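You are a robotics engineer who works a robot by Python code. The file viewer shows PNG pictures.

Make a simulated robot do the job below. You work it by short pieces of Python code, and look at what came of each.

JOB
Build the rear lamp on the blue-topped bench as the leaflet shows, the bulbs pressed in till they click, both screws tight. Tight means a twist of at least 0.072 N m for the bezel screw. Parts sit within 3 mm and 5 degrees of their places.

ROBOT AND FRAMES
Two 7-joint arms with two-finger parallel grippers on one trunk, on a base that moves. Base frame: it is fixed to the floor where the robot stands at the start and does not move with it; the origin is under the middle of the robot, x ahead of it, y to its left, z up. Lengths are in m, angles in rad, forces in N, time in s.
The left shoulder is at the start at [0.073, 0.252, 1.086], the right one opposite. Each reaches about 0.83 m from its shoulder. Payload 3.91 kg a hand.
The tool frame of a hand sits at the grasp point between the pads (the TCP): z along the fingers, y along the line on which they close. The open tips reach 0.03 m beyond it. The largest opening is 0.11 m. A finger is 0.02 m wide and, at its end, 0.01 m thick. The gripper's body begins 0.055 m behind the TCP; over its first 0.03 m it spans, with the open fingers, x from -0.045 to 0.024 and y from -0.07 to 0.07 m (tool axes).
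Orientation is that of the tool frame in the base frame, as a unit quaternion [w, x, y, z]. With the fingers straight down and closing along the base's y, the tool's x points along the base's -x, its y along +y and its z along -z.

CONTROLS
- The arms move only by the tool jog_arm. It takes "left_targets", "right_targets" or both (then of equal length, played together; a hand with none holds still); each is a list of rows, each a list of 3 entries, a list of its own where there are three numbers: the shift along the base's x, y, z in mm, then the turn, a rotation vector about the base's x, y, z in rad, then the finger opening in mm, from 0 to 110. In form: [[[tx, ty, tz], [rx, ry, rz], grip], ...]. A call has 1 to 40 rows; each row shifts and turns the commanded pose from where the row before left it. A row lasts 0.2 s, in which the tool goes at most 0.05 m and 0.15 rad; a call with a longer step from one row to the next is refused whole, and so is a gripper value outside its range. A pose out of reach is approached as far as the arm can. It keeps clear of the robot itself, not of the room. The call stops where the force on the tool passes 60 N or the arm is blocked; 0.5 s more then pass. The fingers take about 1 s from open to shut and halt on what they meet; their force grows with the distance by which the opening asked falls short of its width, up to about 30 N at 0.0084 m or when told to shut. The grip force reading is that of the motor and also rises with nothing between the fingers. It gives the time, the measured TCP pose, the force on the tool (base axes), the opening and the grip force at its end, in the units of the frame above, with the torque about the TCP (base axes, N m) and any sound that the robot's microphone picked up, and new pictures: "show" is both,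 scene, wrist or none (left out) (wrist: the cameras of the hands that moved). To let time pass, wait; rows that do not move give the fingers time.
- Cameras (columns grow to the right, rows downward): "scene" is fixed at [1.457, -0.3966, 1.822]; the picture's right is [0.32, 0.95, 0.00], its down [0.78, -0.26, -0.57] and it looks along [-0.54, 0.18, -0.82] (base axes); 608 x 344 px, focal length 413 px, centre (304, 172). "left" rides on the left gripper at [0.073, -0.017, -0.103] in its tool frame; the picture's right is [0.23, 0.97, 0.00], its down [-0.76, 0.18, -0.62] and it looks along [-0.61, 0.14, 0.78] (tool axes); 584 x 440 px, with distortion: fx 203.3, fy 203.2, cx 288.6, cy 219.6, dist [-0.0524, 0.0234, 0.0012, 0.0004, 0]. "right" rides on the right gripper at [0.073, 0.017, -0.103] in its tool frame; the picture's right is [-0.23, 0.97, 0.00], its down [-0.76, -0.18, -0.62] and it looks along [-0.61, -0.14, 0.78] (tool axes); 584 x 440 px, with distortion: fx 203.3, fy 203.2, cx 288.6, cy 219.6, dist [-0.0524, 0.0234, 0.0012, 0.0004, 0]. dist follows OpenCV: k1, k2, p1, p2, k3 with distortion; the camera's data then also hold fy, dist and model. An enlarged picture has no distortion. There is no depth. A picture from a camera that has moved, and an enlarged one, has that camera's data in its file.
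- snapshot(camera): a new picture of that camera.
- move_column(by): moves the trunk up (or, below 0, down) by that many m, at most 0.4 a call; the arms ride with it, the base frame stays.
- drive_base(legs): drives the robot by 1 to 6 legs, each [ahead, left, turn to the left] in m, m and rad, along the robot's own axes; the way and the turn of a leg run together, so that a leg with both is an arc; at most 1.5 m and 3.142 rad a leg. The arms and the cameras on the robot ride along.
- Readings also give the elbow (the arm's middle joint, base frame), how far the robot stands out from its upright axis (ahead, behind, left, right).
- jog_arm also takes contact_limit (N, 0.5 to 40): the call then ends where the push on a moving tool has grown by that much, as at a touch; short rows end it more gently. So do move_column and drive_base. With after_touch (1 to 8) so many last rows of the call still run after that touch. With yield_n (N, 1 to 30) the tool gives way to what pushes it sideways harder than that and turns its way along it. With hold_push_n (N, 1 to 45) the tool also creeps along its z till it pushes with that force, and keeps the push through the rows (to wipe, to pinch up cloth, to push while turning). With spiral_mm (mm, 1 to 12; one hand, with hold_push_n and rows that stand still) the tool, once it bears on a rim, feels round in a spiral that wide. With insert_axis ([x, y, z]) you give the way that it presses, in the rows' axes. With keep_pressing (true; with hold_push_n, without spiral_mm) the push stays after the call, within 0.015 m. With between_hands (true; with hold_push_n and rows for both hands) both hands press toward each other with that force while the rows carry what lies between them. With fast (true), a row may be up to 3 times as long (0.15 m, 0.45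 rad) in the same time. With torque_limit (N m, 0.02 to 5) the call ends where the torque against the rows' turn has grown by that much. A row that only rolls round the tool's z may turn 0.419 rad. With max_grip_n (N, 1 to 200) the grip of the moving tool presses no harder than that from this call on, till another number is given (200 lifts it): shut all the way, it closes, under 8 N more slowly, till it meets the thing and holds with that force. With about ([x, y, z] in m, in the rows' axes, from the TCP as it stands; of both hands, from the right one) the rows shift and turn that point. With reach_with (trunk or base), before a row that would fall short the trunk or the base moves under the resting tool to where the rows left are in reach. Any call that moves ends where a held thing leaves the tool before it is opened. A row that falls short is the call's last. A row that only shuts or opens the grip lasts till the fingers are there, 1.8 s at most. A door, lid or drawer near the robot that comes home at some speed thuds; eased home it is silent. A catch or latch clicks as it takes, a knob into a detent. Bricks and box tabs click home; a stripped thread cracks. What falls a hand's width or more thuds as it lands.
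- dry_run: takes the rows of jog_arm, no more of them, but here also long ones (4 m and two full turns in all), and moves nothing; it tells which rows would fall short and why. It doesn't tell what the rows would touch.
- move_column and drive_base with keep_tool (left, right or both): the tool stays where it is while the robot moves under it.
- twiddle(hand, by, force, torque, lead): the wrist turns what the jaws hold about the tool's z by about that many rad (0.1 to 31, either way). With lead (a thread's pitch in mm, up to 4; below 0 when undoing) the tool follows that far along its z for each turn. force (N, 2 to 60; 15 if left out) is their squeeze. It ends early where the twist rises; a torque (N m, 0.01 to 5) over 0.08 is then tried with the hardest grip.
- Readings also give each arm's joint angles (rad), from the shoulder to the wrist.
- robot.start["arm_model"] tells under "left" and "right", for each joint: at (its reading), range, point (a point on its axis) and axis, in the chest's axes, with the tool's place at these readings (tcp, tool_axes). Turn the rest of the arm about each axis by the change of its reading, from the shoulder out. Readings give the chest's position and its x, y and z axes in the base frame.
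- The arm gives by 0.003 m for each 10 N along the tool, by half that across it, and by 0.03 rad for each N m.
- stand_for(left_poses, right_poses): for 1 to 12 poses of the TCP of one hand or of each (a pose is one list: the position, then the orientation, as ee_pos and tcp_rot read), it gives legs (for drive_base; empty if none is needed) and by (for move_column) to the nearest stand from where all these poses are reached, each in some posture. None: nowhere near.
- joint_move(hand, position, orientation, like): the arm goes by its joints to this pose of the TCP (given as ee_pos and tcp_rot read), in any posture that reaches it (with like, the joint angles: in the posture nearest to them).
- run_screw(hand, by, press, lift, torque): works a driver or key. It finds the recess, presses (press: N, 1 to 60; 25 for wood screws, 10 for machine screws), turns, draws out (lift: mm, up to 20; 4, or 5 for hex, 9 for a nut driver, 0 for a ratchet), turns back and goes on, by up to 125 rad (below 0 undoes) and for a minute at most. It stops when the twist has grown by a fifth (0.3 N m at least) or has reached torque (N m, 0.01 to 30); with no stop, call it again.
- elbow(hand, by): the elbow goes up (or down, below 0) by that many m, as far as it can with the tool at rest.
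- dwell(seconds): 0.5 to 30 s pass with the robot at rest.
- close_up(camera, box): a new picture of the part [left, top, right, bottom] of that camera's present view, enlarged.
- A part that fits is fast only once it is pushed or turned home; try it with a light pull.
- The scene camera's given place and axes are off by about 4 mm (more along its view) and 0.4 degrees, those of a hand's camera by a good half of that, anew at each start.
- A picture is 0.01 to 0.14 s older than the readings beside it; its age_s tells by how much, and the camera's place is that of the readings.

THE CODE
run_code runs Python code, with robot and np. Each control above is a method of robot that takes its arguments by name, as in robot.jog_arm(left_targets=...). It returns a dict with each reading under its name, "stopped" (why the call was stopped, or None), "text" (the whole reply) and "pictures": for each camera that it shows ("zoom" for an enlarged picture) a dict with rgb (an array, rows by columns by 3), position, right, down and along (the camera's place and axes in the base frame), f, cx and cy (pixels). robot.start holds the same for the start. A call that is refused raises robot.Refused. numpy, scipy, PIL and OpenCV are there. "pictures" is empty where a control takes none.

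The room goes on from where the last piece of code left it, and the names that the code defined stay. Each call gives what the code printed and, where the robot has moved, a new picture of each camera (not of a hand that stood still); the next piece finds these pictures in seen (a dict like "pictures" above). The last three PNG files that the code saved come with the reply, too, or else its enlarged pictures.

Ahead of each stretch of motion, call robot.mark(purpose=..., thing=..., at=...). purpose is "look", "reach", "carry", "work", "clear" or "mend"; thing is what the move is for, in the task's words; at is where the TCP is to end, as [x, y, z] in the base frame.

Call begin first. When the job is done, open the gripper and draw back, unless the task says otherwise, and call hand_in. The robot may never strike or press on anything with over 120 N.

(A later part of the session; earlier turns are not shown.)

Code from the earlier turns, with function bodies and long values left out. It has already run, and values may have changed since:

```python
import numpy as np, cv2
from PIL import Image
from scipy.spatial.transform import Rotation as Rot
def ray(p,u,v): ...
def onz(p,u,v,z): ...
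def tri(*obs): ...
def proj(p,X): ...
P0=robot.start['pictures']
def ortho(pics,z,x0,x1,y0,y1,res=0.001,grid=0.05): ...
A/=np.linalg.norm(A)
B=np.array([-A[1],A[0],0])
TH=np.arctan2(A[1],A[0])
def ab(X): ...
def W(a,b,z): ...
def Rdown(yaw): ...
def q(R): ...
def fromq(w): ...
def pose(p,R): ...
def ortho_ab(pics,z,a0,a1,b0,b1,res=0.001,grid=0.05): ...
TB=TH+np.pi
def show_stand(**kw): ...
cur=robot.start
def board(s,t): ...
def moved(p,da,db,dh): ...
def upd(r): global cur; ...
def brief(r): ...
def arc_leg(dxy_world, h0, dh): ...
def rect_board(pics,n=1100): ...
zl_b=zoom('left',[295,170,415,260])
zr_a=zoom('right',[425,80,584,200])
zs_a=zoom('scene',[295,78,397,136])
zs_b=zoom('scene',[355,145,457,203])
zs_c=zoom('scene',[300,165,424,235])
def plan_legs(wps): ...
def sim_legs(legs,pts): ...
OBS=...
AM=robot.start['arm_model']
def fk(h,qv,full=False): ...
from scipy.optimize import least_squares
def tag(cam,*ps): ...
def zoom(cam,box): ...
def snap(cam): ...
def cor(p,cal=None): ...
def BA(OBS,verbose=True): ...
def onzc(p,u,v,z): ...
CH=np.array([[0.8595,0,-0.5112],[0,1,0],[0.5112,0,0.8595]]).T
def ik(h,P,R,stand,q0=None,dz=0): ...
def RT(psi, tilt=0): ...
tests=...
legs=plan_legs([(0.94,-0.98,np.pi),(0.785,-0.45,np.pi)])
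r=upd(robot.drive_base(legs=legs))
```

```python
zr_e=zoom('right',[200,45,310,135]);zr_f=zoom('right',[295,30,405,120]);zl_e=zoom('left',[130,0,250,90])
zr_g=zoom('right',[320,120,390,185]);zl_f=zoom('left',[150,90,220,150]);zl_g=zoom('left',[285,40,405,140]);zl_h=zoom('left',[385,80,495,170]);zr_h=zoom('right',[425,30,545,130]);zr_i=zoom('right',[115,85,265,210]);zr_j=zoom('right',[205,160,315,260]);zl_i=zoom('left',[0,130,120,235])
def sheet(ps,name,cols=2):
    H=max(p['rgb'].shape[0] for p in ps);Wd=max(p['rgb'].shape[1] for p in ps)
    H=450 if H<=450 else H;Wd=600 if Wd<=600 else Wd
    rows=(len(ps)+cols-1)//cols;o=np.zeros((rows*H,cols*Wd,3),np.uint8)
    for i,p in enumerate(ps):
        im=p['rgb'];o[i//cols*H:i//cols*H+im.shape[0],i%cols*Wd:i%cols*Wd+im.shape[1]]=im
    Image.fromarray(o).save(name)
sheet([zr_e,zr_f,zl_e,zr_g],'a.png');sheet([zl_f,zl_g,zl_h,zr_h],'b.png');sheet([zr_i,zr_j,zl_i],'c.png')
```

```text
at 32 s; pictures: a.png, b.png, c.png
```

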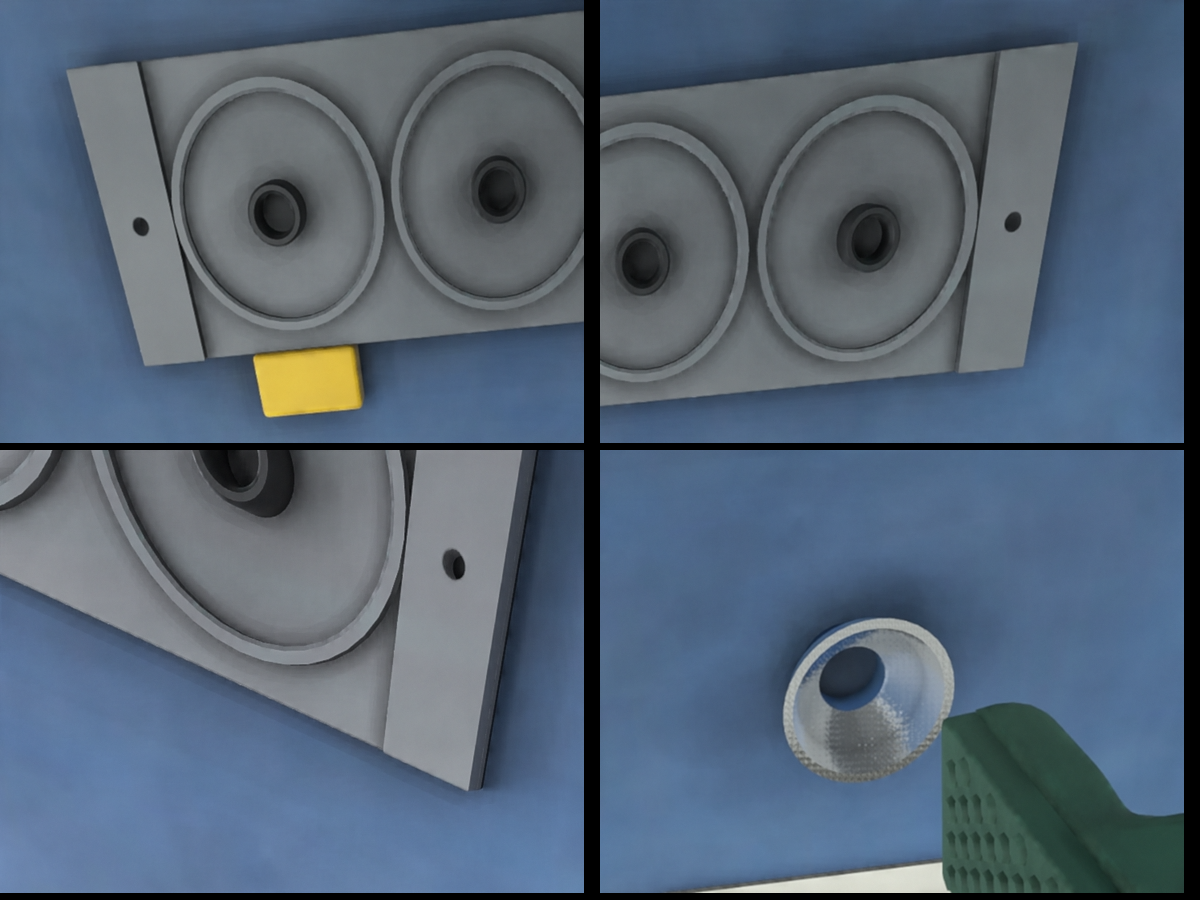

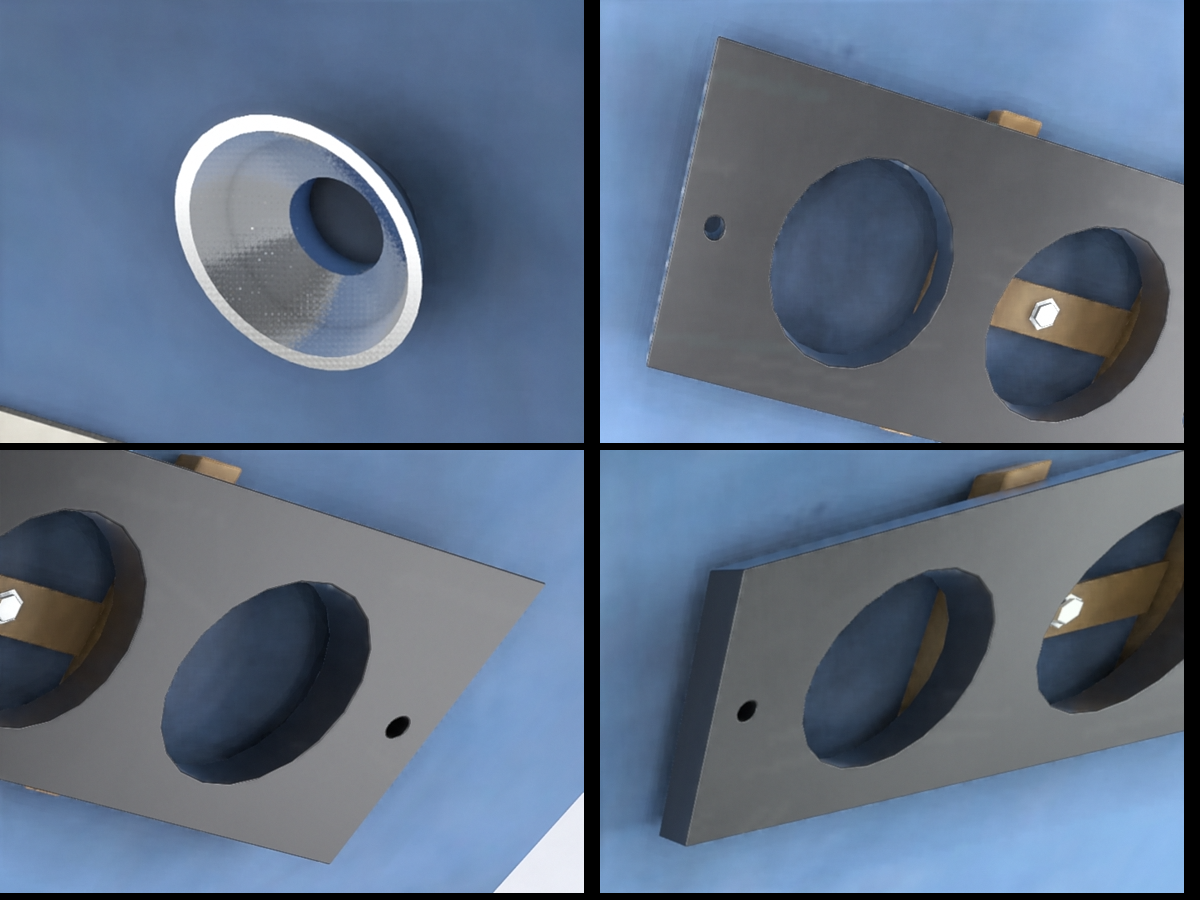

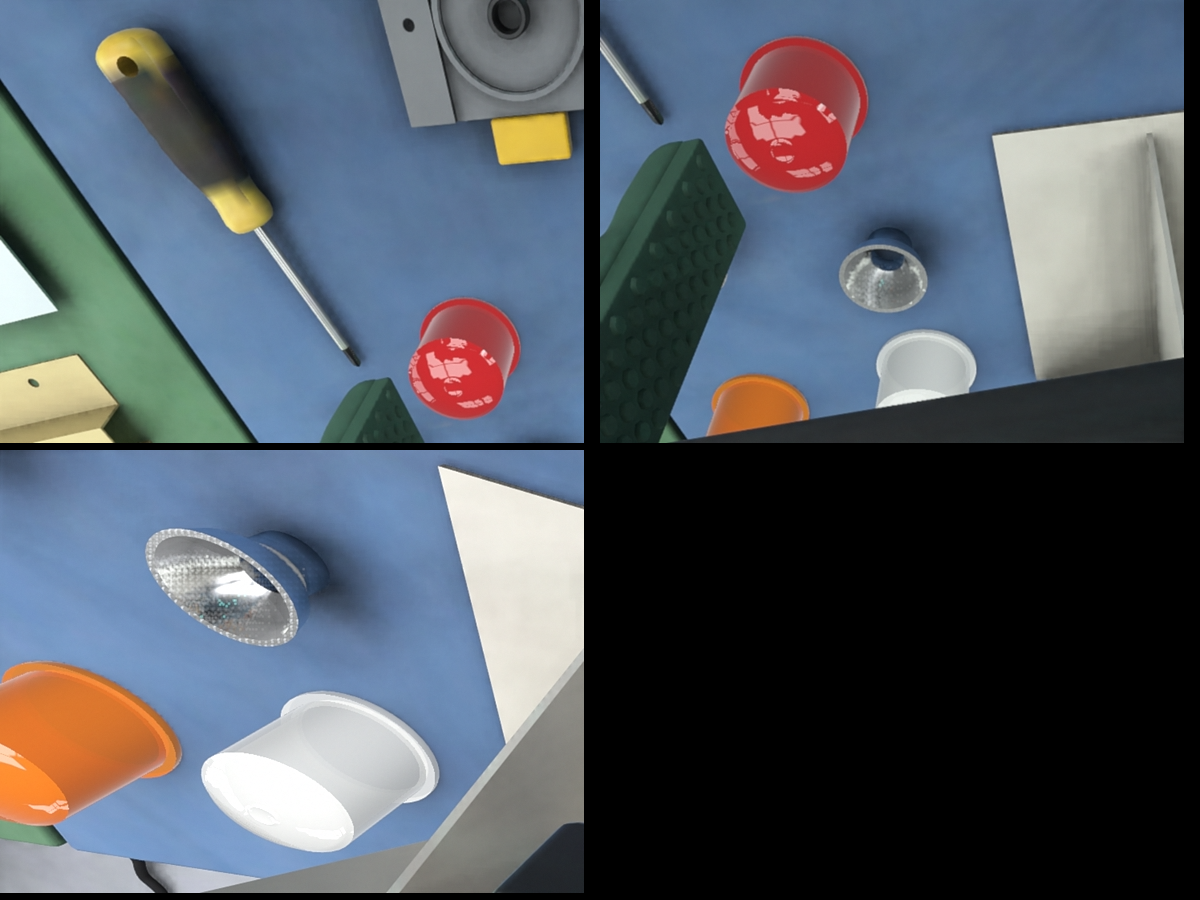

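```python
from scipy.ndimage import map_coordinates,gaussian_filter
from scipy.optimize import minimize
def circ(C,r,n=120,N=None):
    t=np.linspace(0,2*np.pi,n,endpoint=False);e1,e2=A,B
    if N is not None:
        e1=np.cross(B,N);e1/=np.linalg.norm(e1);e2=np.cross(N,e1)
    return np.array(C)+r*(np.cos(t)[:,None]*e1+np.sin(t)[:,None]*e2)
def fitc(p,C,r,sign=0,fixr=False,rng=0.002,mask=None,ch=None,sig=1.0):
    # fit a level circle at height C[2]; sign +1: brighter outside, -1: brighter inside, 0: any colour edge
    pc=cor(p);im=p['rgb'].astype(float);im=np.stack([gaussian_filter(im[...,i],sig) for i in range(3)],-1)
    H,Wd=im.shape[:2];dd=1.3*np.linalg.norm(np.array(C)-pc['position'])/p['f']
    def samp(P):
        uv=proj(pc,P);ok=(uv[:,0]>1)&(uv[:,0]<Wd-2)&(uv[:,1]>1)&(uv[:,1]<H-2)
        return np.stack([map_coordinates(im[...,i],[uv[:,1],uv[:,0]],order=1) for i in range(3)],-1),ok
    def cost(x):
        c=np.array(C)+[x[0],x[1],0];rr=r if fixr else r+x[2]
        o,k1=samp(circ(c,rr+dd));i,k2=samp(circ(c,rr-dd));k=k1&k2
        if mask is not None: k&=mask
        d=o-i;g=np.linalg.norm(d,axis=1) if sign==0 else sign*d.mean(1)
        g=np.sign(g)*np.sqrt(np.abs(g)+1e-9)
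        return -(g*k).sum()/len(k)
    best=min(((cost([a,b,c]),a,b,c) for a in np.linspace(-rng,rng,9) for b in np.linspace(-rng,rng,9) for c in ([0] if fixr else np.linspace(-0.001,0.001,5))))
    x0=np.array(best[1:]);s=minimize(cost,x0,method='Nelder-Mead',options=dict(initial_simplex=np.vstack([x0,x0+np.eye(3)*0.0004]),xatol=1e-5,fatol=1e-4))
    c=np.array(C)+[s.x[0],s.x[1],0];rr=r if fixr else r+s.x[2]
    return c,rr,proj(pc,c)[0],-s.fun
def draw(p,curves,col=(255,0,255)):
    im=np.array(p['rgb']).copy();pc=cor(p)
    for c in curves:
        for u,v in proj(pc,c):
            if abs(u)<5000 and abs(v)<5000: cv2.circle(im,(int(round(u)),int(round(v))),0,col,-1)
    return dict(rgb=im)
OBS['bzhole'].append((zl_h,398,277));OBS['bzbolt']+= [(zl_g,446,315),(zr_h,471,160)]
OBS['bzc1'].append((zl_h,545,133));OBS['bzc2'].append((zl_h,330,413))
OBS['bzhole1']=[(zl_g,114.5,228),(zr_h,147,261)]
OBS['bzc3']=[(zl_g,120,37),(zr_h,147,119)];OBS['bzc4']=[(zl_g,50,368),(zr_h,87,395)]
OBS['h1']=[(zr_e,140.5,226.5),(zs_b,322,104)];OBS['h2']=[(zr_f,413,221.5),(zl_e,454,114.5),(zs_c,233,255)]
OBS['hc1']=[(zr_e,67,70),(zs_b,412,147)];OBS['hc2']=[(zr_e,146,366),(zs_b,266,37)]
OBS['hc3']=[(zr_f,478,42),(zs_c,277,327)];OBS['hc4']=[(zr_f,424,366),(zl_e,470,340),(zs_c,157,216)]
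OBS['tip'].append((zr_j,61,123));OBS['red'].append((zr_j,182,151));OBS['white'].append((zl_i,262,366))
OBS['stand']=[(zr_j,392,135),(zl_i,438,16)]
PT=BA(OBS,False)
for nm,C,ps in [('refl3',W(0.3365,-0.4287,0.878),[zl_f,zr_g,zs_c]),('refl2',PT['refl2'],[zl_b,zr_a,zs_a,zr_j,zl_i]),('refl1',PT['refl1'],[zr_a,zs_a])]:
    OBS[nm]=[]
    for p in ps:
        c,rr,uv,sc=fitc(p,C,0.0235,0);print(nm,ab(c),round(rr,4),round(sc,1));OBS[nm].append((p,*uv))
for nm,C,ps in [('ring1',W(0.4908,-0.274,0.866),[zr_e,zs_b]),('ring2',W(0.48,-0.3506,0.866),[zr_f,zs_b,zs_c]),('ring3',W(0.47,-0.4277,0.866),[zr_f,zs_c])]:
    OBS[nm]=[]
    for p in ps:
        c,rr,uv,sc=fitc(p,C,0.0345,1);print(nm,ab(c),round(rr,4),round(sc,1));OBS[nm].append((p,*uv))
OBS['s1']=[(zr_e,275,214.5),(zs_b,259,151)];OBS['s2']=[(zr_e,499,191),(zs_b,150,246),(zs_c,393,107)];OBS['s3']=[(zr_f,275,237),(zs_c,298,190)]
PT=BA(OBS)
```

```text
refl3 [ 0.3369 -0.4294  0.878 ] 0.0249 13.5
refl3 [ 0.3367 -0.4277  0.878 ] 0.0249 8.8
refl3 [ 0.3365 -0.4291  0.878 ] 0.025 10.8
refl2 [ 0.217  -0.194   0.8769] 0.022 11.0
refl2 [ 0.216  -0.1941  0.8769] 0.022 9.3
refl2 [ 0.2153 -0.1934  0.8769] 0.0222 7.6
refl2 [ 0.2162 -0.1926  0.8769] 0.025 7.8
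refl2 [ 0.2165 -0.1946  0.8769] 0.0249 9.3
refl1 [ 0.2516 -0.0869  0.8764] 0.0221 9.1
refl1 [ 0.2502 -0.086   0.8764] 0.0221 9.8
ring1 [ 0.4915 -0.2713  0.866 ] 0.0341 5.8
ring1 [ 0.4924 -0.2744  0.866 ] 0.0341 5.8
ring2 [ 0.4808 -0.3481  0.866 ] 0.0337 3.8
ring2 [ 0.4817 -0.3514  0.866 ] 0.0342 5.9
ring2 [ 0.4816 -0.3513  0.866 ] 0.0343 6.0
ring3 [ 0.4701 -0.4246  0.866 ] 0.0338 6.0
ring3 [ 0.4709 -0.4283  0.866 ] 0.0343 6.0
scene [-2.1963  0.2221  1.6402 -1.392   7.6408  1.1776] sd [2.4534 2.61   1.9265 2.1808 2.1456 1.7436]
left [-0.7577 -2.9195 -1.5819  2.4883 -1.0387  1.0158] sd [0.8861 1.5284 1.5462 2.9517 1.4914 1.5862]
right [-0.6807 -1.0966 -1.8031  3.1447 -1.7027  4.3262] sd [1.0834 1.5801 1.6402 2.548  1.9881 1.547 ]
boltS [ 0.2107 -0.8836  0.8503] sd [0.6 0.6 2.3] res [[0.1, -0.6], [1.3, 0.6], [1.0, 0.8]]
boltB [ 0.1008 -0.8888  0.8506] sd [1.1 0.5 2.5] res [[0.5, -0.3], [1.4, 0.6], [1.9, 1.8]]
screwA [ 0.2102 -0.8532  0.8793] sd [0.6 0.6 2.3] res [[-0.2, -0.4], [0.0, -0.5]]
screwB [ 0.2104 -0.809   0.8787] sd [0.6 0.6 2.3] res [[0.0, 0.0], [0.0, 0.0]]
bulbA [ 0.101  -0.8513  0.8886] sd [1.2 0.7 2.6] res [[1.5, -0.1], [-2.6, 1.4], [-3.9, -0.1]]
bulbO [ 0.1004 -0.7925  0.8862] sd [1.1 0.5 2.3] res [[1.2, -0.2], [-1.5, 1.2], [-1.5, 0.0]]
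bulbC [ 0.1006 -0.7343  0.8867] sd [1.  0.6 2.4] res [[-0.2, -0.3], [-0.1, -0.3]]
bzhole [ 0.4203 -0.8482  0.8792] sd [0.5 0.7 2. ] res [[0.5, -0.3], [-0.5, 0.2], [0.4, -0.3], [0.3, 0.3]]
bzbolt [ 0.4196 -0.7202  0.8509] sd [0.6 0.6 2. ] res [[0.2, 0.3], [-1.3, -0.6], [0.2, 0.2], [-0.4, -1.1]]
bzc1 [ 0.4652 -0.8596  0.8787] sd [0.5 0.8 2. ] res [[0.4, -1.0], [-1.9, 0.9], [-0.9, -1.8], [0.0, -0.3]]
bzc2 [ 0.3756 -0.8601  0.8789] sd [0.4 0.7 2. ] res [[-0.1, -0.6], [0.2, 0.1], [0.8, -0.1], [-0.0, 0.5]]
bzc1b [ 0.4644 -0.86    0.8598] sd [0.6 1.1 2.3] res [[0.1, -0.4], [0.1, 0.6]]
bzc2b [ 0.3753 -0.8602  0.8603] sd [0.5 1.  2.3] res [[-0.1, 0.3], [-0.0, -0.4]]
refl2 [ 0.2167 -0.1935  0.8762] sd [0.5 0.8 2.1] res [[0.4, -1.3], [0.2, 0.5], [0.6, 0.7], [1.7, -0.3], [-0.6, 0.3]]
refl1 [ 0.2515 -0.0866  0.8762] sd [0.6 1.2 2.3] res [[0.1, 0.0], [-0.1, 0.2]]
white [ 0.1148 -0.1856  0.9015] sd [0.4 0.8 2.1] res [[0.0, -1.2], [-0.6, 0.7], [-0.1, -0.4], [-0.6, -0.3]]
red [ 0.3223 -0.1811  0.9028] sd [0.7 0.8 2.2] res [[0.9, 0.2], [0.2, 0.8], [0.6, 0.5]]
tip [ 0.3253 -0.1019  0.8487] sd [0.7 1.  2.3] res [[-0.2, -0.2], [1.1, -1.1], [1.1, -0.3]]
bzhole1 [ 0.4188 -0.5916  0.878 ] sd [0.7 0.7 2.3] res [[-0.6, 0.9], [0.1, -0.9]]
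bzc3 [ 0.4637 -0.58    0.8787] sd [0.7 0.6 2.3] res [[-0.6, 0.8], [0.1, -0.8]]
bzc4 [ 0.3733 -0.5814  0.8759] sd [0.6 0.8 2.4] res [[-0.1, 0.3], [0.0, -0.3]]
h1 [ 0.4992 -0.2214  0.8616] sd [1.3 1.  3. ] res [[0.1, 0.2], [0.3, 0.1]]
h2 [ 0.4635 -0.4762  0.862 ] sd [0.8 0.5 2.1] res [[0.1, -0.7], [-0.7, 0.5], [-0.2, 0.3]]
hc1 [ 0.5453 -0.2161  0.861 ] sd [1.3 1.1 2.9] res [[-0.1, -0.1], [-0.2, -0.0]]
hc2 [ 0.4565 -0.2042  0.8624] sd [1.5 1.1 3.3] res [[-0.3, -0.6], [-0.9, -0.3]]
hc3 [ 0.5059 -0.4952  0.8598] sd [0.8 0.6 2.2] res [[0.2, 0.4], [0.7, 0.3]]
hc4 [ 0.4175 -0.4821  0.8615] sd [0.7 0.5 2.1] res [[0.0, -1.5], [-0.7, 1.0], [-0.1, 0.0]]
stand [ 0.2765 -0.2707  0.8457] sd [1.2 0.7 2.4] res [[0.0, 0.0], [0.0, -0.0]]
refl3 [ 0.3365 -0.4284  0.8754] sd [0.7 0.4 2.2] res [[-0.6, 0.8], [0.0, -0.7], [0.0, 0.5]]
ring1 [ 0.492  -0.2705  0.8594] sd [1.2 0.8 2.8] res [[-0.1, -0.1], [-0.1, -0.0]]
ring2 [ 0.4812 -0.3485  0.8603] sd [1.  0.6 2.3] res [[-0.2, -0.3], [-0.3, -0.2], [-0.2, 0.0]]
ring3 [ 0.4703 -0.426   0.8605] sd [0.9 0.6 2.3] res [[-0.1, -0.2], [-0.3, -0.2]]
s1 [ 0.4921 -0.2716  0.8717] sd [1.2 0.8 2.7] res [[0.2, 0.3], [0.5, 0.2]]
s2 [ 0.4812 -0.3491  0.8718] sd [1.  0.6 2.4] res [[0.2, 0.3], [0.6, 0.8], [-0.1, -0.6]]
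s3 [ 0.4707 -0.4271  0.8729] sd [0.9 0.6 2.3] res [[0.1, 0.2], [0.3, 0.2]]
at 32 s; pictures: none, as the robot has not moved
```

```python
from scipy.spatial.transform import Slerp
UP=np.array([0,0,1.])
GR={'left':110.,'right':110.}
def P_(h): return np.array(cur[h+'_ee_pos'])
def R_(h): return fromq(cur[h+'_tcp_rot'])
def dense(h,wps,blend=0.5,v=0.04,w=0.13,start=None):
    P=[P_(h) if start is None else start[0]];Rs=[R_(h) if start is None else start[1]];G=[GR[h]]
    for wp in wps:
        P.append(np.array(wp[0],float));Rs.append(wp[1] if len(wp)>1 and wp[1] is not None else Rs[-1]);G.append(wp[2] if len(wp)>2 and wp[2] is not None else G[-1])
    n=len(P)-1
    L=[max(np.linalg.norm(P[i+1]-P[i])/v,(Rs[i+1]*Rs[i].inv()).magnitude()/w,1e-3) for i in range(n)]
    def lin(i,t): return P[i]+(P[i+1]-P[i])*t,Rot.from_rotvec((Rs[i+1]*Rs[i].inv()).as_rotvec()*t)*Rs[i],G[i]+(G[i+1]-G[i])*t
    def mix(a,b,t): return a[0]+(b[0]-a[0])*t,Rot.from_rotvec((b[1]*a[1].inv()).as_rotvec()*t)*a[1],a[2]+(b[2]-a[2])*t
    bl=[0]+[min(blend*L[i-1],blend*L[i],1.5) for i in range(1,n)]+[0]
    out=[]
    for i in range(n):
        t0,t1=bl[i]/L[i],1-bl[i+1]/L[i]
        for t in np.linspace(t0,t1,30): out.append(lin(i,t))
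        if i<n-1:
            a,b,c=lin(i,t1),lin(i,1),lin(i+1,bl[i+1]/L[i+1])
            for t in np.linspace(0,1,20)[1:-1]: out.append(mix(mix(a,b,t),mix(b,c,t),t))
    s=[0]
    for a,b in zip(out[:-1],out[1:]): s.append(s[-1]+max(np.linalg.norm(b[0]-a[0])/v,(b[1]*a[1].inv()).magnitude()/w,1e-7))
    return out,np.array(s),mix
def mkrows(h,wps,n=None,**kw):
    out,s,mix=dense(h,wps,**kw)
    if n is None: n=int(np.ceil(s[-1]+1.6)) if s[-1]>0.4 else 1
    wt=np.ones(n)
    if n>=3: wt[0]=0.5;wt[-1]=0.3;wt[-2]=min(wt[-2],0.7)
    ss=np.cumsum(wt)/wt.sum()*s[-1];prev=out[0];rows=[]
    for x in ss:
        i=min(max(np.searchsorted(s,x),1),len(s)-1);c=mix(out[i-1],out[i],np.clip((x-s[i-1])/(s[i]-s[i-1]),0,1))
        rows.append([((c[0]-prev[0])*1000).tolist(),(c[1]*prev[1].inv()).as_rotvec().tolist(),float(np.clip(c[2],0,110))]);prev=c
    return rows
def still(h,g=None): return [[0,0,0],[0,0,0],float(GR[h] if g is None else g)]
def jog(left=None,right=None,quiet=False,**kw):
    a={}
    if left is not None: a['left_targets']=left
    if right is not None: a['right_targets']=right
    r=upd(robot.jog_arm(**a,**kw))
    for h,rows in (('left',left),('right',right)):
        if rows is not None:
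            GR[h]=rows[-1][2]
            if not quiet: print(h,'t',r['time'],'ab',ab(r[h+'_ee_pos']),'F',r[h+'_wrist_force'],'T',r[h+'_torque'],'w',r[h+'_gripper_width'],'gf',r[h+'_grip_force'],'stop',r['stopped'])
    ex=[l for l in r['text'].split('\n') if not l.startswith(('time','left_','right_','trunk travel','robot x','stands out','chest'))]
    if ex: print('   >>',ex)
    return r
def plan(left=None,right=None,**kw):
    rl=mkrows('left',left,**kw) if left else None;rr=mkrows('right',right,**kw) if right else None
    if rl and rr:
        n=max(len(rl),len(rr));rl=mkrows('left',left,n=n,**kw);rr=mkrows('right',right,n=n,**kw)
    return rl,rr
def dry(rl=None,rr=None):
    a={}
    if rl: a['left_targets']=rl
    if rr: a['right_targets']=rr
    r=robot.dry_run(**a);return r
def mark(purpose,thing,at): robot.mark(purpose=purpose,thing=thing,at=[float(v) for v in at])
def tcp_for(Gw,R,gz,gx=0,gy=0): return np.array(Gw)-R.apply([gx,gy,gz])
Rg=RT(0,15)
Pg=tcp_for(PT['refl1'],Rg,0.016)
rl,rr=plan(right=[(Pg+0.055*UP,Rg,72)])
r=dry(rl,rr);print(len(rr),r['text'],r.keys())
```

```text
11 every row is in reach dict_keys(['stopped', 'text', 'every row is in reach', 'pictures'])
at 32 s; pictures: scene
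```

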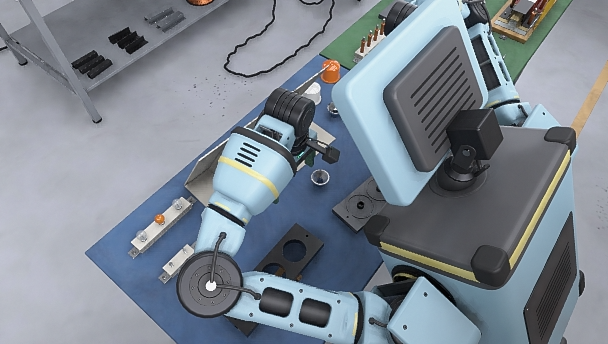

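```python
def go(left=None,right=None,jk={},**kw):
    rl,rr=plan(left,right,**kw)
    r=dry(rl,rr)
    if 'every row is in reach' not in r['text']:
        print('DRY:',r['text']);raise RuntimeError('not in reach')
    return jog(rl,rr,**jk)
def around(cam,X,half,p=None):
    p=p or snap(cam);u,v=proj(cor(p),X)[0];H,Wd=p['rgb'].shape[:2]
    hw=half;hh=half*H/Wd
    u=np.clip(u,hw,Wd-hw);v=np.clip(v,hh,H-hh)
    return zoom(cam,[u-hw,v-hh,u+hw,v+hh])
mark('reach','reflector',Pg)
go(right=[(W(0.35,-0.17,1.05),RT(0,7),88),(Pg+0.055*UP,Rg,72)])
print('target',ab(Pg+0.055*UP),(R_('right')*Rg.inv()).as_rotvec())
z1=around('right',PT['refl1'],70)
c,rr_,uv,sc=fitc(z1,PT['refl1'],0.0245,0);print(ab(c),rr_,sc)
sheet([draw(z1,[circ(c,rr_)])],'a.png',1)
```

```text
right t 34.8 ab [ 0.249  -0.0874  0.9466] F [-0.2, -0.8, -1.7] T [-0.01, -0.01, 0.02] w 0.0724 gf 0.1 stop None
   >> ["right joints allow a turn about the tool's z of: [5.585, -0.349]"]
target [ 0.2474 -0.0866  0.9467] [-0.0032 -0.0003  0.0012]
[ 0.2519 -0.086   0.8762] 0.02519749414874235 7.188281692611978
at 35 s; pictures: scene, right, a.png
```

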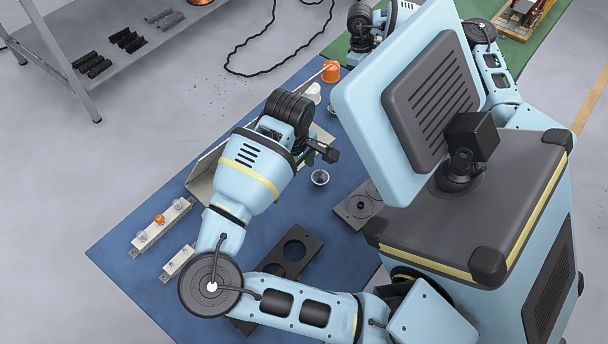

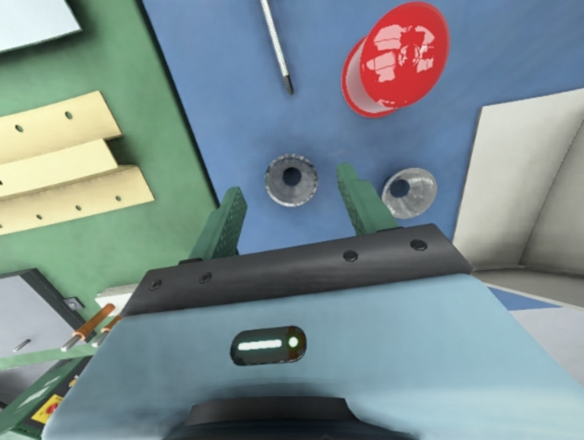

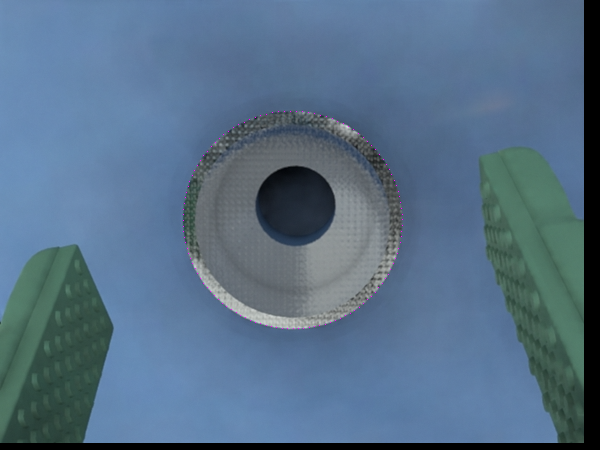

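```python
OBS['refl1'].append((z1,*uv))
z1.update(tcp=P_('right'),Rt=R_('right'),w=cur['right_gripper_width'])
zx=around('right',PT['refl2'],45)
c2,r2,uv2,sc=fitc(zx,PT['refl2'],0.0245,0);print(ab(c2),r2,sc);OBS['refl2'].append((zx,*uv2))
G1=c.copy();G1[2]=0.877
Pg=tcp_for(G1,Rg,0.016)
mark('reach','reflector',Pg)
go(right=[(Pg,Rg,64)],v=0.025)
r=jog(right=[still('right',40),still('right',40)],max_grip_n=10)
def totool(h,X): return R_(h).inv().apply(np.array(X)-P_(h))
z2=around('right',G1,75)
c,rr_,uv,sc=fitc(z2,G1,0.0248,0);print(ab(c),rr_,sc,totool('right',c))
sheet([draw(z2,[circ(c,rr_)])],'a.png',1)
```

```text
[ 0.2164 -0.1936  0.8762] 0.02517029216998843 7.329925979811587
right t 36.2 ab [ 0.2478 -0.0859  0.8927] F [0.5, -0.3, -0.2] T [-0.02, -0.01, 0.03] w 0.0644 gf 0.0 stop None
   >> ["right joints allow a turn about the tool's z of: [5.585, -0.349]"]
right t 38.0 ab [ 0.2478 -0.0857  0.8928] F [0.1, 0.1, -0.3] T [-0.01, 0.0, 0.02] w 0.048 gf 7.6 stop None
   >> ["right joints allow a turn about the tool's z of: [5.585, -0.349]"]
[ 0.2516 -0.0849  0.877 ] 0.02532181571719865 6.275334132932894 [-0.0004 -0.0009  0.0162]
at 38 s; pictures: scene, right, a.png
```

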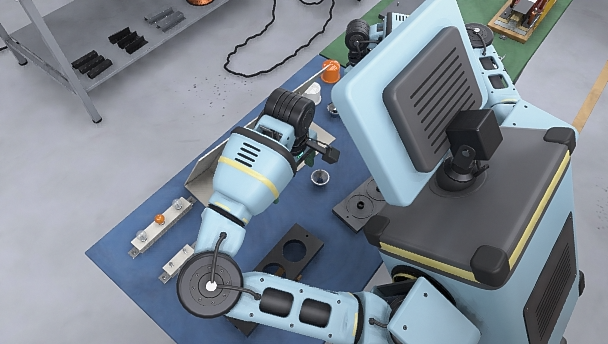

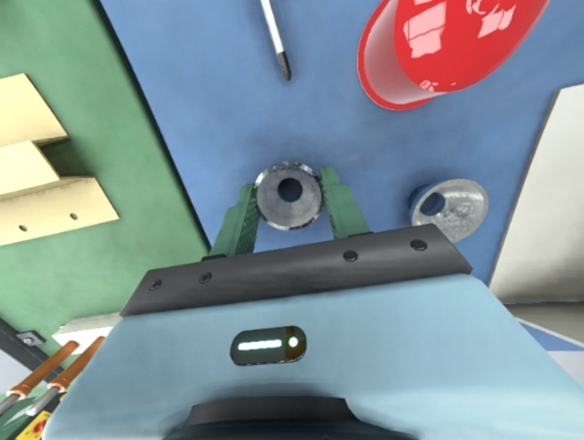

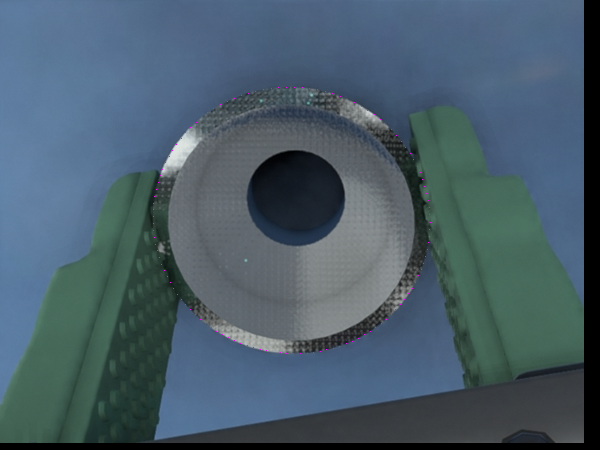

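```python
held=totool('right',c)
S1=PT['s1'].copy()
Pt=np.array([S1[0],S1[1],0.918])-Rg.apply(held)
mark('carry','reflector',Pt-0.03*UP)
p0=P_('right')
go(right=[(p0+0.075*UP,Rg),(np.array([Pt[0],Pt[1],0.968]),Rg),(Pt,Rg)])
print(ab(Pt))
Hc=P_('right')+R_('right').apply(held)
z3=around('right',Hc,75)
c,rr_,uv,sc=fitc(z3,Hc,0.025,0);print(ab(c),rr_,sc,totool('right',c))
z4=around('right',PT['ring2'],70);z5=around('right',PT['h1'],50);z6=around('right',PT['h2'],70)
sheet([draw(z3,[circ(c,rr_),circ(PT['s1'],0.009),circ(PT['ring1'],0.034)]),draw(z4,[circ(PT['s2'],0.009),circ(PT['ring2'],0.034)]),z5,z6],'a.png',2)
```

```text
right t 40.8 ab [ 0.4882 -0.2736  0.9347] F [0.5, -0.2, -1.2] T [0.03, 0.02, -0.02] w 0.048 gf 7.8 stop None
   >> ["right joints allow a turn about the tool's z of: [4.887, -1.396]"]
[ 0.4884 -0.2725  0.9338]
[ 0.4945 -0.2733  0.9189] 0.02497834449183023 8.106888690526363 [ 0.0019 -0.0003  0.0169]
at 41 s; pictures: scene, right, a.png
```

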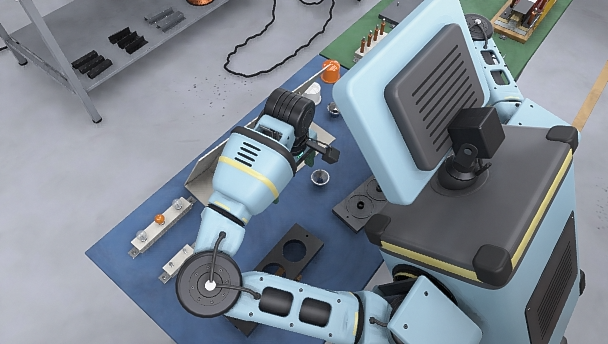

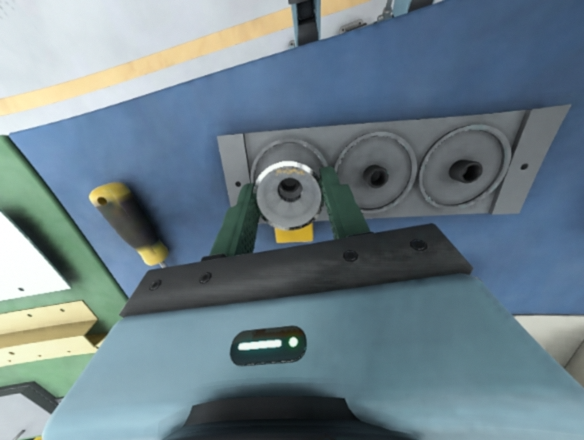

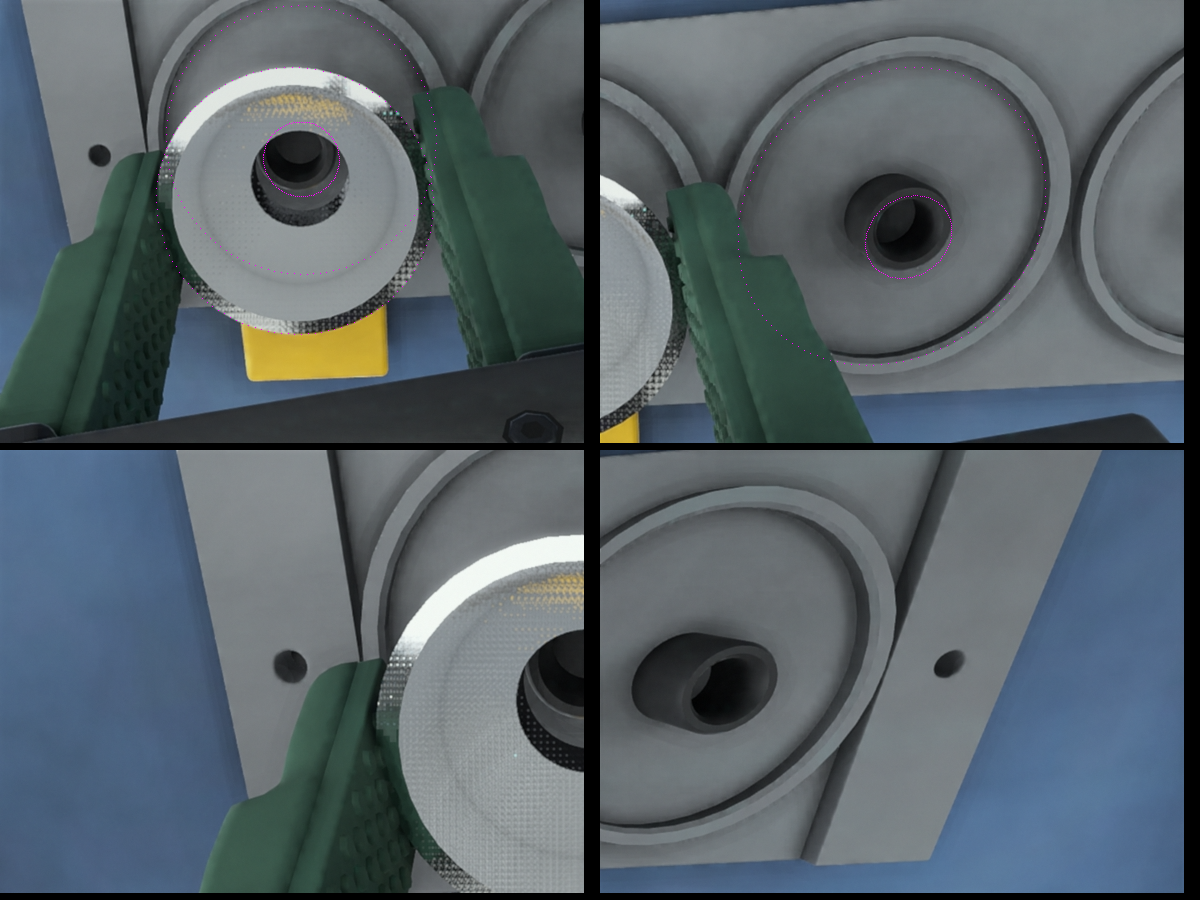

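```python
r=robot.snapshot(camera='right');print(r['text']);p=r['pictures']['right']
print(totool('right',p['position']),totool('right',z3['position']))
for h in ['left','right']:
    p=P0[h];Rt=fromq(robot.start[h+'_tcp_rot']);print(h,Rt.inv().apply(p['position']-np.array(robot.start[h+'_ee_pos'])),Rt.inv().apply([p['right'],p['down'],p['along']]))
print(z1['Rt'].inv().apply(z1['position']-z1['tcp']))
print(cur['text'])
```

```text
taken
[ 0.0738  0.0176 -0.1019] [ 0.0738  0.0176 -0.1019]
left [ 0.0732 -0.0174 -0.1025] [[ 0.2255  0.9743  0.0002]
 [-0.761   0.1762 -0.6244]
 [-0.6083  0.1406  0.7811]]
right [ 0.0736  0.0178 -0.1023] [[-0.2268  0.9739  0.0034]
 [-0.7613 -0.1751 -0.6245]
 [-0.6075 -0.1443  0.7811]]
[ 0.0719  0.0174 -0.1033]
time: 40.8
left_ee_pos: [0.9826, -0.2597, 1.1004]
left_tcp_rot: [-0.001, 0.959, 0.283, 0.0]
left_wrist_force: [-0.1, -0.2, -0.3]
left_torque: [0.05, 0.0, -0.03]
left_gripper_width: 0.1099
left_grip_force: 0.0
left_joint angles: [2.48, 0.604, -1.384, 1.936, 2.016, -1.819, 1.419]
left_elbow: [1.2018, -0.4608, 1.2033]
right_ee_pos: [0.9188, 0.0652, 0.9347]
right_tcp_rot: [-0.038, 0.951, 0.28, 0.126]
right_wrist_force: [0.5, -0.2, -1.2]
right_torque: [0.03, 0.02, -0.02]
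right_gripper_width: 0.048
right_grip_force: 7.8
right_joint angles: [2.258, 0.859, -1.63, 2.433, -1.197, 1.536, -1.581]
right_elbow: [0.7388, 0.3131, 1.1264]
right joints allow a turn about the tool's z of: [4.887, -1.396]
trunk travel left (down, up): [-0.35, 0.164]
robot x, y, heading: [1.2588, 0.073, -2.569]
stands out: [0.457, 0.305, 0.484, 0.55]
chest position: [1.2126, 0.0435, 1.1002]
chest axes: [[-0.7242, -0.4679, -0.5067], [0.5427, -0.8399, 0.0], [-0.4256, -0.2749, 0.8621]]
at 41 s; pictures: none, as the robot has not moved
```

```python
MT={'right':(np.array([0.0733,0.0175,-0.1025]),np.array([[-0.2261,0.9741,0.0],[-0.7611,-0.1766,-0.6244],[-0.6080,-0.1411,0.7811]])),
    'left':(np.array([0.0733,-0.0175,-0.1025]),np.array([[0.2261,0.9741,0.0],[-0.7611,0.1766,-0.6244],[-0.6080,0.1411,0.7811]]))}
def toolpose(p):
    t,M=MT[p['cam']];Mw=np.stack([p['right'],p['down'],p['along']],1)
    R=Rot.from_matrix(Mw@M);return np.array(p['position'])-R.apply(t),R
def intool(p,X):
    P,R=toolpose(p);return R.inv().apply(np.array(X)-P)
def fit3(p,C,r,**kw):
    c,rr,uv,sc=fitc(p,C,r,**kw);o=cor(p)['position'];return o+(c-o)*r/rr,uv,sc
for p,C in [(z2,G1),(z3,Hc)]:
    P,R=toolpose(p);c,uv,sc=fit3(p,C,0.025);print(ab(P),(R*Rg.inv()).as_rotvec(),'rim',ab(c),intool(p,c),proj(cor(p),c),p['cx'],p['cy'],p['f'])
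for nm,p,r0,sg in [('ring2',z4,0.0345,1),('ring3',z6,0.0345,1)]:
    c,rr_,uv,sc=fitc(p,PT[nm],r0,sg);print(nm,ab(c),rr_,sc);OBS[nm].append((p,*uv))
OBS['h1']+=[(z5,290.5,216),];OBS['h2']+=[(z6,349.5,213.5)]
OBS['s2'].append((z4,309,228));OBS['s3'].append((z6,128,237.5))
PT=BA(OBS)
```

```text
[ 0.2464 -0.0852  0.8942] [-0.0009 -0.0012 -0.0089] rim [ 0.2521 -0.0851  0.8787] [ 0.0015 -0.0002  0.0164] [[289.8051 229.395 ]] 290.5 312.0 779.8
[ 0.4888 -0.2736  0.9343] [0.0027 0.0003 0.0063] rim [ 0.4944 -0.2732  0.9188] [ 0.0014 -0.0003  0.0165] [[293.1331 209.9006]] 294.5 292.3 780.2
ring2 [ 0.4833 -0.3489  0.8603] 0.03441183574227961 4.461921622733996
ring3 [ 0.4723 -0.4274  0.8605] 0.034286233944987136 4.175728678365016
scene [-1.8511 -0.4536 -1.3244 -0.9129  7.4615  1.5603] sd [2.2743 2.5131 1.8433 2.1234 1.9542 1.3064]
left [-0.2904 -1.3832 -3.5717  3.1702 -1.7186  1.1103] sd [0.6764 1.4413 1.6765 3.004  1.1985 1.2127]
right [-0.6828  1.9251 -3.5636  7.3103 -1.9809  4.1504] sd [0.7605 0.7759 1.7659 2.0419 1.1821 1.2152]
boltS [ 0.2105 -0.8839  0.8524] sd [0.6 0.5 2.4] res [[0.0, -0.8], [1.3, 0.6], [1.0, 0.6]]
boltB [ 0.1006 -0.8891  0.8529] sd [1.  0.4 2.6] res [[0.5, -0.4], [1.4, 0.7], [1.8, 1.7]]
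screwA [ 0.2101 -0.8534  0.8815] sd [0.6 0.5 2.4] res [[-0.2, -0.6], [0.0, -0.6]]
screwB [ 0.2103 -0.8093  0.8808] sd [0.6 0.6 2.4] res [[-0.0, -0.1], [-0.0, -0.1]]
bulbA [ 0.1009 -0.8516  0.8909] sd [1.2 0.6 2.7] res [[1.3, -0.1], [-2.4, 1.3], [-3.7, -0.2]]
bulbO [ 0.1002 -0.7927  0.8883] sd [1.  0.5 2.5] res [[1.2, -0.3], [-1.2, 1.3], [-1.2, 0.1]]
bulbC [ 0.1005 -0.7344  0.8889] sd [1.  0.6 2.5] res [[-0.2, -0.2], [-0.1, -0.3]]
bzhole [ 0.4204 -0.8485  0.8814] sd [0.4 0.5 2.1] res [[0.4, -0.5], [-0.7, 0.3], [0.4, -0.5], [0.2, 0.4]]
bzbolt [ 0.4198 -0.7207  0.8532] sd [0.4 0.5 2.1] res [[-0.2, 1.2], [-1.7, -0.1], [0.9, 0.4], [-1.0, -0.8]]
bzc1 [ 0.4654 -0.8599  0.8809] sd [0.5 0.5 2.1] res [[0.4, -1.2], [-2.2, 1.0], [-1.0, -2.1], [-0.1, -0.2]]
bzc2 [ 0.3757 -0.8604  0.8811] sd [0.4 0.5 2.1] res [[-0.3, -0.9], [0.1, 0.1], [0.8, -0.3], [-0.2, 0.6]]
bzc1b [ 0.4645 -0.8604  0.8622] sd [0.5 1.  2.4] res [[0.2, -0.6], [0.1, 0.9]]
bzc2b [ 0.3753 -0.8605  0.8624] sd [0.4 0.8 2.4] res [[-0.1, 0.2], [-0.0, -0.2]]
refl2 [ 0.2164 -0.1933  0.8787] sd [0.4 0.4 2.1] res [[0.3, -1.2], [0.4, 0.6], [-0.0, 0.3], [1.7, 1.1], [-0.3, 1.7], [-1.2, -7.8]]
refl1 [ 0.2511 -0.0861  0.8785] sd [0.6 0.7 2.3] res [[0.4, -0.7], [-0.9, -0.4], [0.7, -2.5]]
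white [ 0.1148 -0.1852  0.9037] sd [0.4 0.5 2.2] res [[0.1, -0.9], [-0.7, 0.5], [-0.1, -0.2], [-0.7, -0.2]]
red [ 0.3224 -0.1808  0.9049] sd [0.6 0.6 2.2] res [[1.0, 0.4], [-0.1, 1.0], [0.5, 0.5]]
tip [ 0.3254 -0.1014  0.8505] sd [0.6 0.7 2.4] res [[-0.2, -0.2], [1.0, -0.7], [0.8, -0.1]]
bzhole1 [ 0.4191 -0.5918  0.8807] sd [0.5 0.7 2.4] res [[-0.6, 1.0], [0.0, -1.0]]
bzc3 [ 0.464  -0.5802  0.8815] sd [0.5 0.6 2.3] res [[-0.6, 0.8], [0.1, -0.8]]
bzc4 [ 0.3736 -0.5816  0.8783] sd [0.4 0.7 2.4] res [[-0.2, 0.4], [0.0, -0.4]]
h1 [ 0.4996 -0.2204  0.8628] sd [0.9 0.9 3.1] res [[-1.0, 0.4], [0.8, 0.2], [2.5, 0.3]]
h2 [ 0.464  -0.4766  0.865 ] sd [0.4 0.4 2. ] res [[1.3, -1.1], [-0.6, 0.0], [-0.2, 0.1], [-0.5, 0.9]]
hc1 [ 0.5459 -0.2157  0.863 ] sd [0.8 1.  3. ] res [[0.1, 0.1], [0.2, 0.0]]
hc2 [ 0.4568 -0.2038  0.8644] sd [1.2 1.  3.3] res [[-0.3, -0.6], [-0.9, -0.3]]
hc3 [ 0.5063 -0.4954  0.8623] sd [0.5 0.6 2.2] res [[0.2, 0.4], [0.8, 0.3]]
hc4 [ 0.4178 -0.4823  0.8639] sd [0.4 0.4 2.2] res [[0.1, -1.6], [-0.8, 1.1], [-0.1, 0.1]]
stand [ 0.2769 -0.2707  0.848 ] sd [1.1 0.6 2.5] res [[0.0, 0.3], [0.1, -0.2]]
refl3 [ 0.3367 -0.4285  0.8777] sd [0.5 0.4 2.3] res [[-0.7, 1.0], [0.1, -0.8], [0.0, 0.6]]
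ring1 [ 0.4924 -0.2703  0.8615] sd [0.7 0.7 2.8] res [[-0.0, -0.0], [-0.1, -0.0]]
ring2 [ 0.4817 -0.3487  0.8628] sd [0.5 0.5 2.3] res [[0.2, -0.9], [-0.1, -0.1], [-0.0, 0.1], [-0.4, 1.2]]
ring3 [ 0.471  -0.4264  0.8641] sd [0.5 0.6 2.2] res [[1.4, -1.5], [0.2, -0.5], [-0.8, 1.4]]
s1 [ 0.4925 -0.2714  0.8738] sd [0.7 0.7 2.9] res [[0.2, 0.3], [0.5, 0.1]]
s2 [ 0.4816 -0.3492  0.8743] sd [0.5 0.5 2.3] res [[0.5, -0.2], [0.6, 0.9], [-0.0, -0.5], [-0.3, 1.0]]
s3 [ 0.4711 -0.4271  0.8744] sd [0.4 0.6 2.1] res [[-0.8, -0.0], [0.1, 0.9], [0.5, 0.5]]
at 41 s; pictures: none, as the robot has not moved
```

```python
print('cur',ab(P_('right')),(R_('right')*Rg.inv()).as_rotvec())
r=upd(robot.dwell(seconds=0.5))
print('dwell',ab(P_('right')),(R_('right')*Rg.inv()).as_rotvec(),cur['right_joint angles'],cur['chest position'],cur['right_wrist_force'])
p=snap('right');P,R=toolpose(p);print('cam',ab(P),(R*Rg.inv()).as_rotvec())
Rc=np.array(cur['chest axes']).T;Pf,Rt=fk('right',cur['right_joint angles']);print('fk',ab(Rc@Pf+cur['chest position']),(Rot.from_matrix(Rc@Rt)*Rg.inv()).as_rotvec())
```

```text
cur [ 0.4882 -0.2736  0.9347] [ 0.0026 -0.0009  0.0062]
dwell [ 0.488  -0.2735  0.935 ] [0.0001 0.0005 0.0061] [2.258, 0.859, -1.63, 2.433, -1.197, 1.538, -1.581] [1.2126, 0.0435, 1.1002] [0.6, 0.0, -0.1]
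cam [ 0.4886 -0.2735  0.9346] [0.0019 0.0003 0.0063]
fk [ 0.4874 -0.2732  0.9335] [0.0041 0.0018 0.0063]
at 41 s; pictures: scene
```

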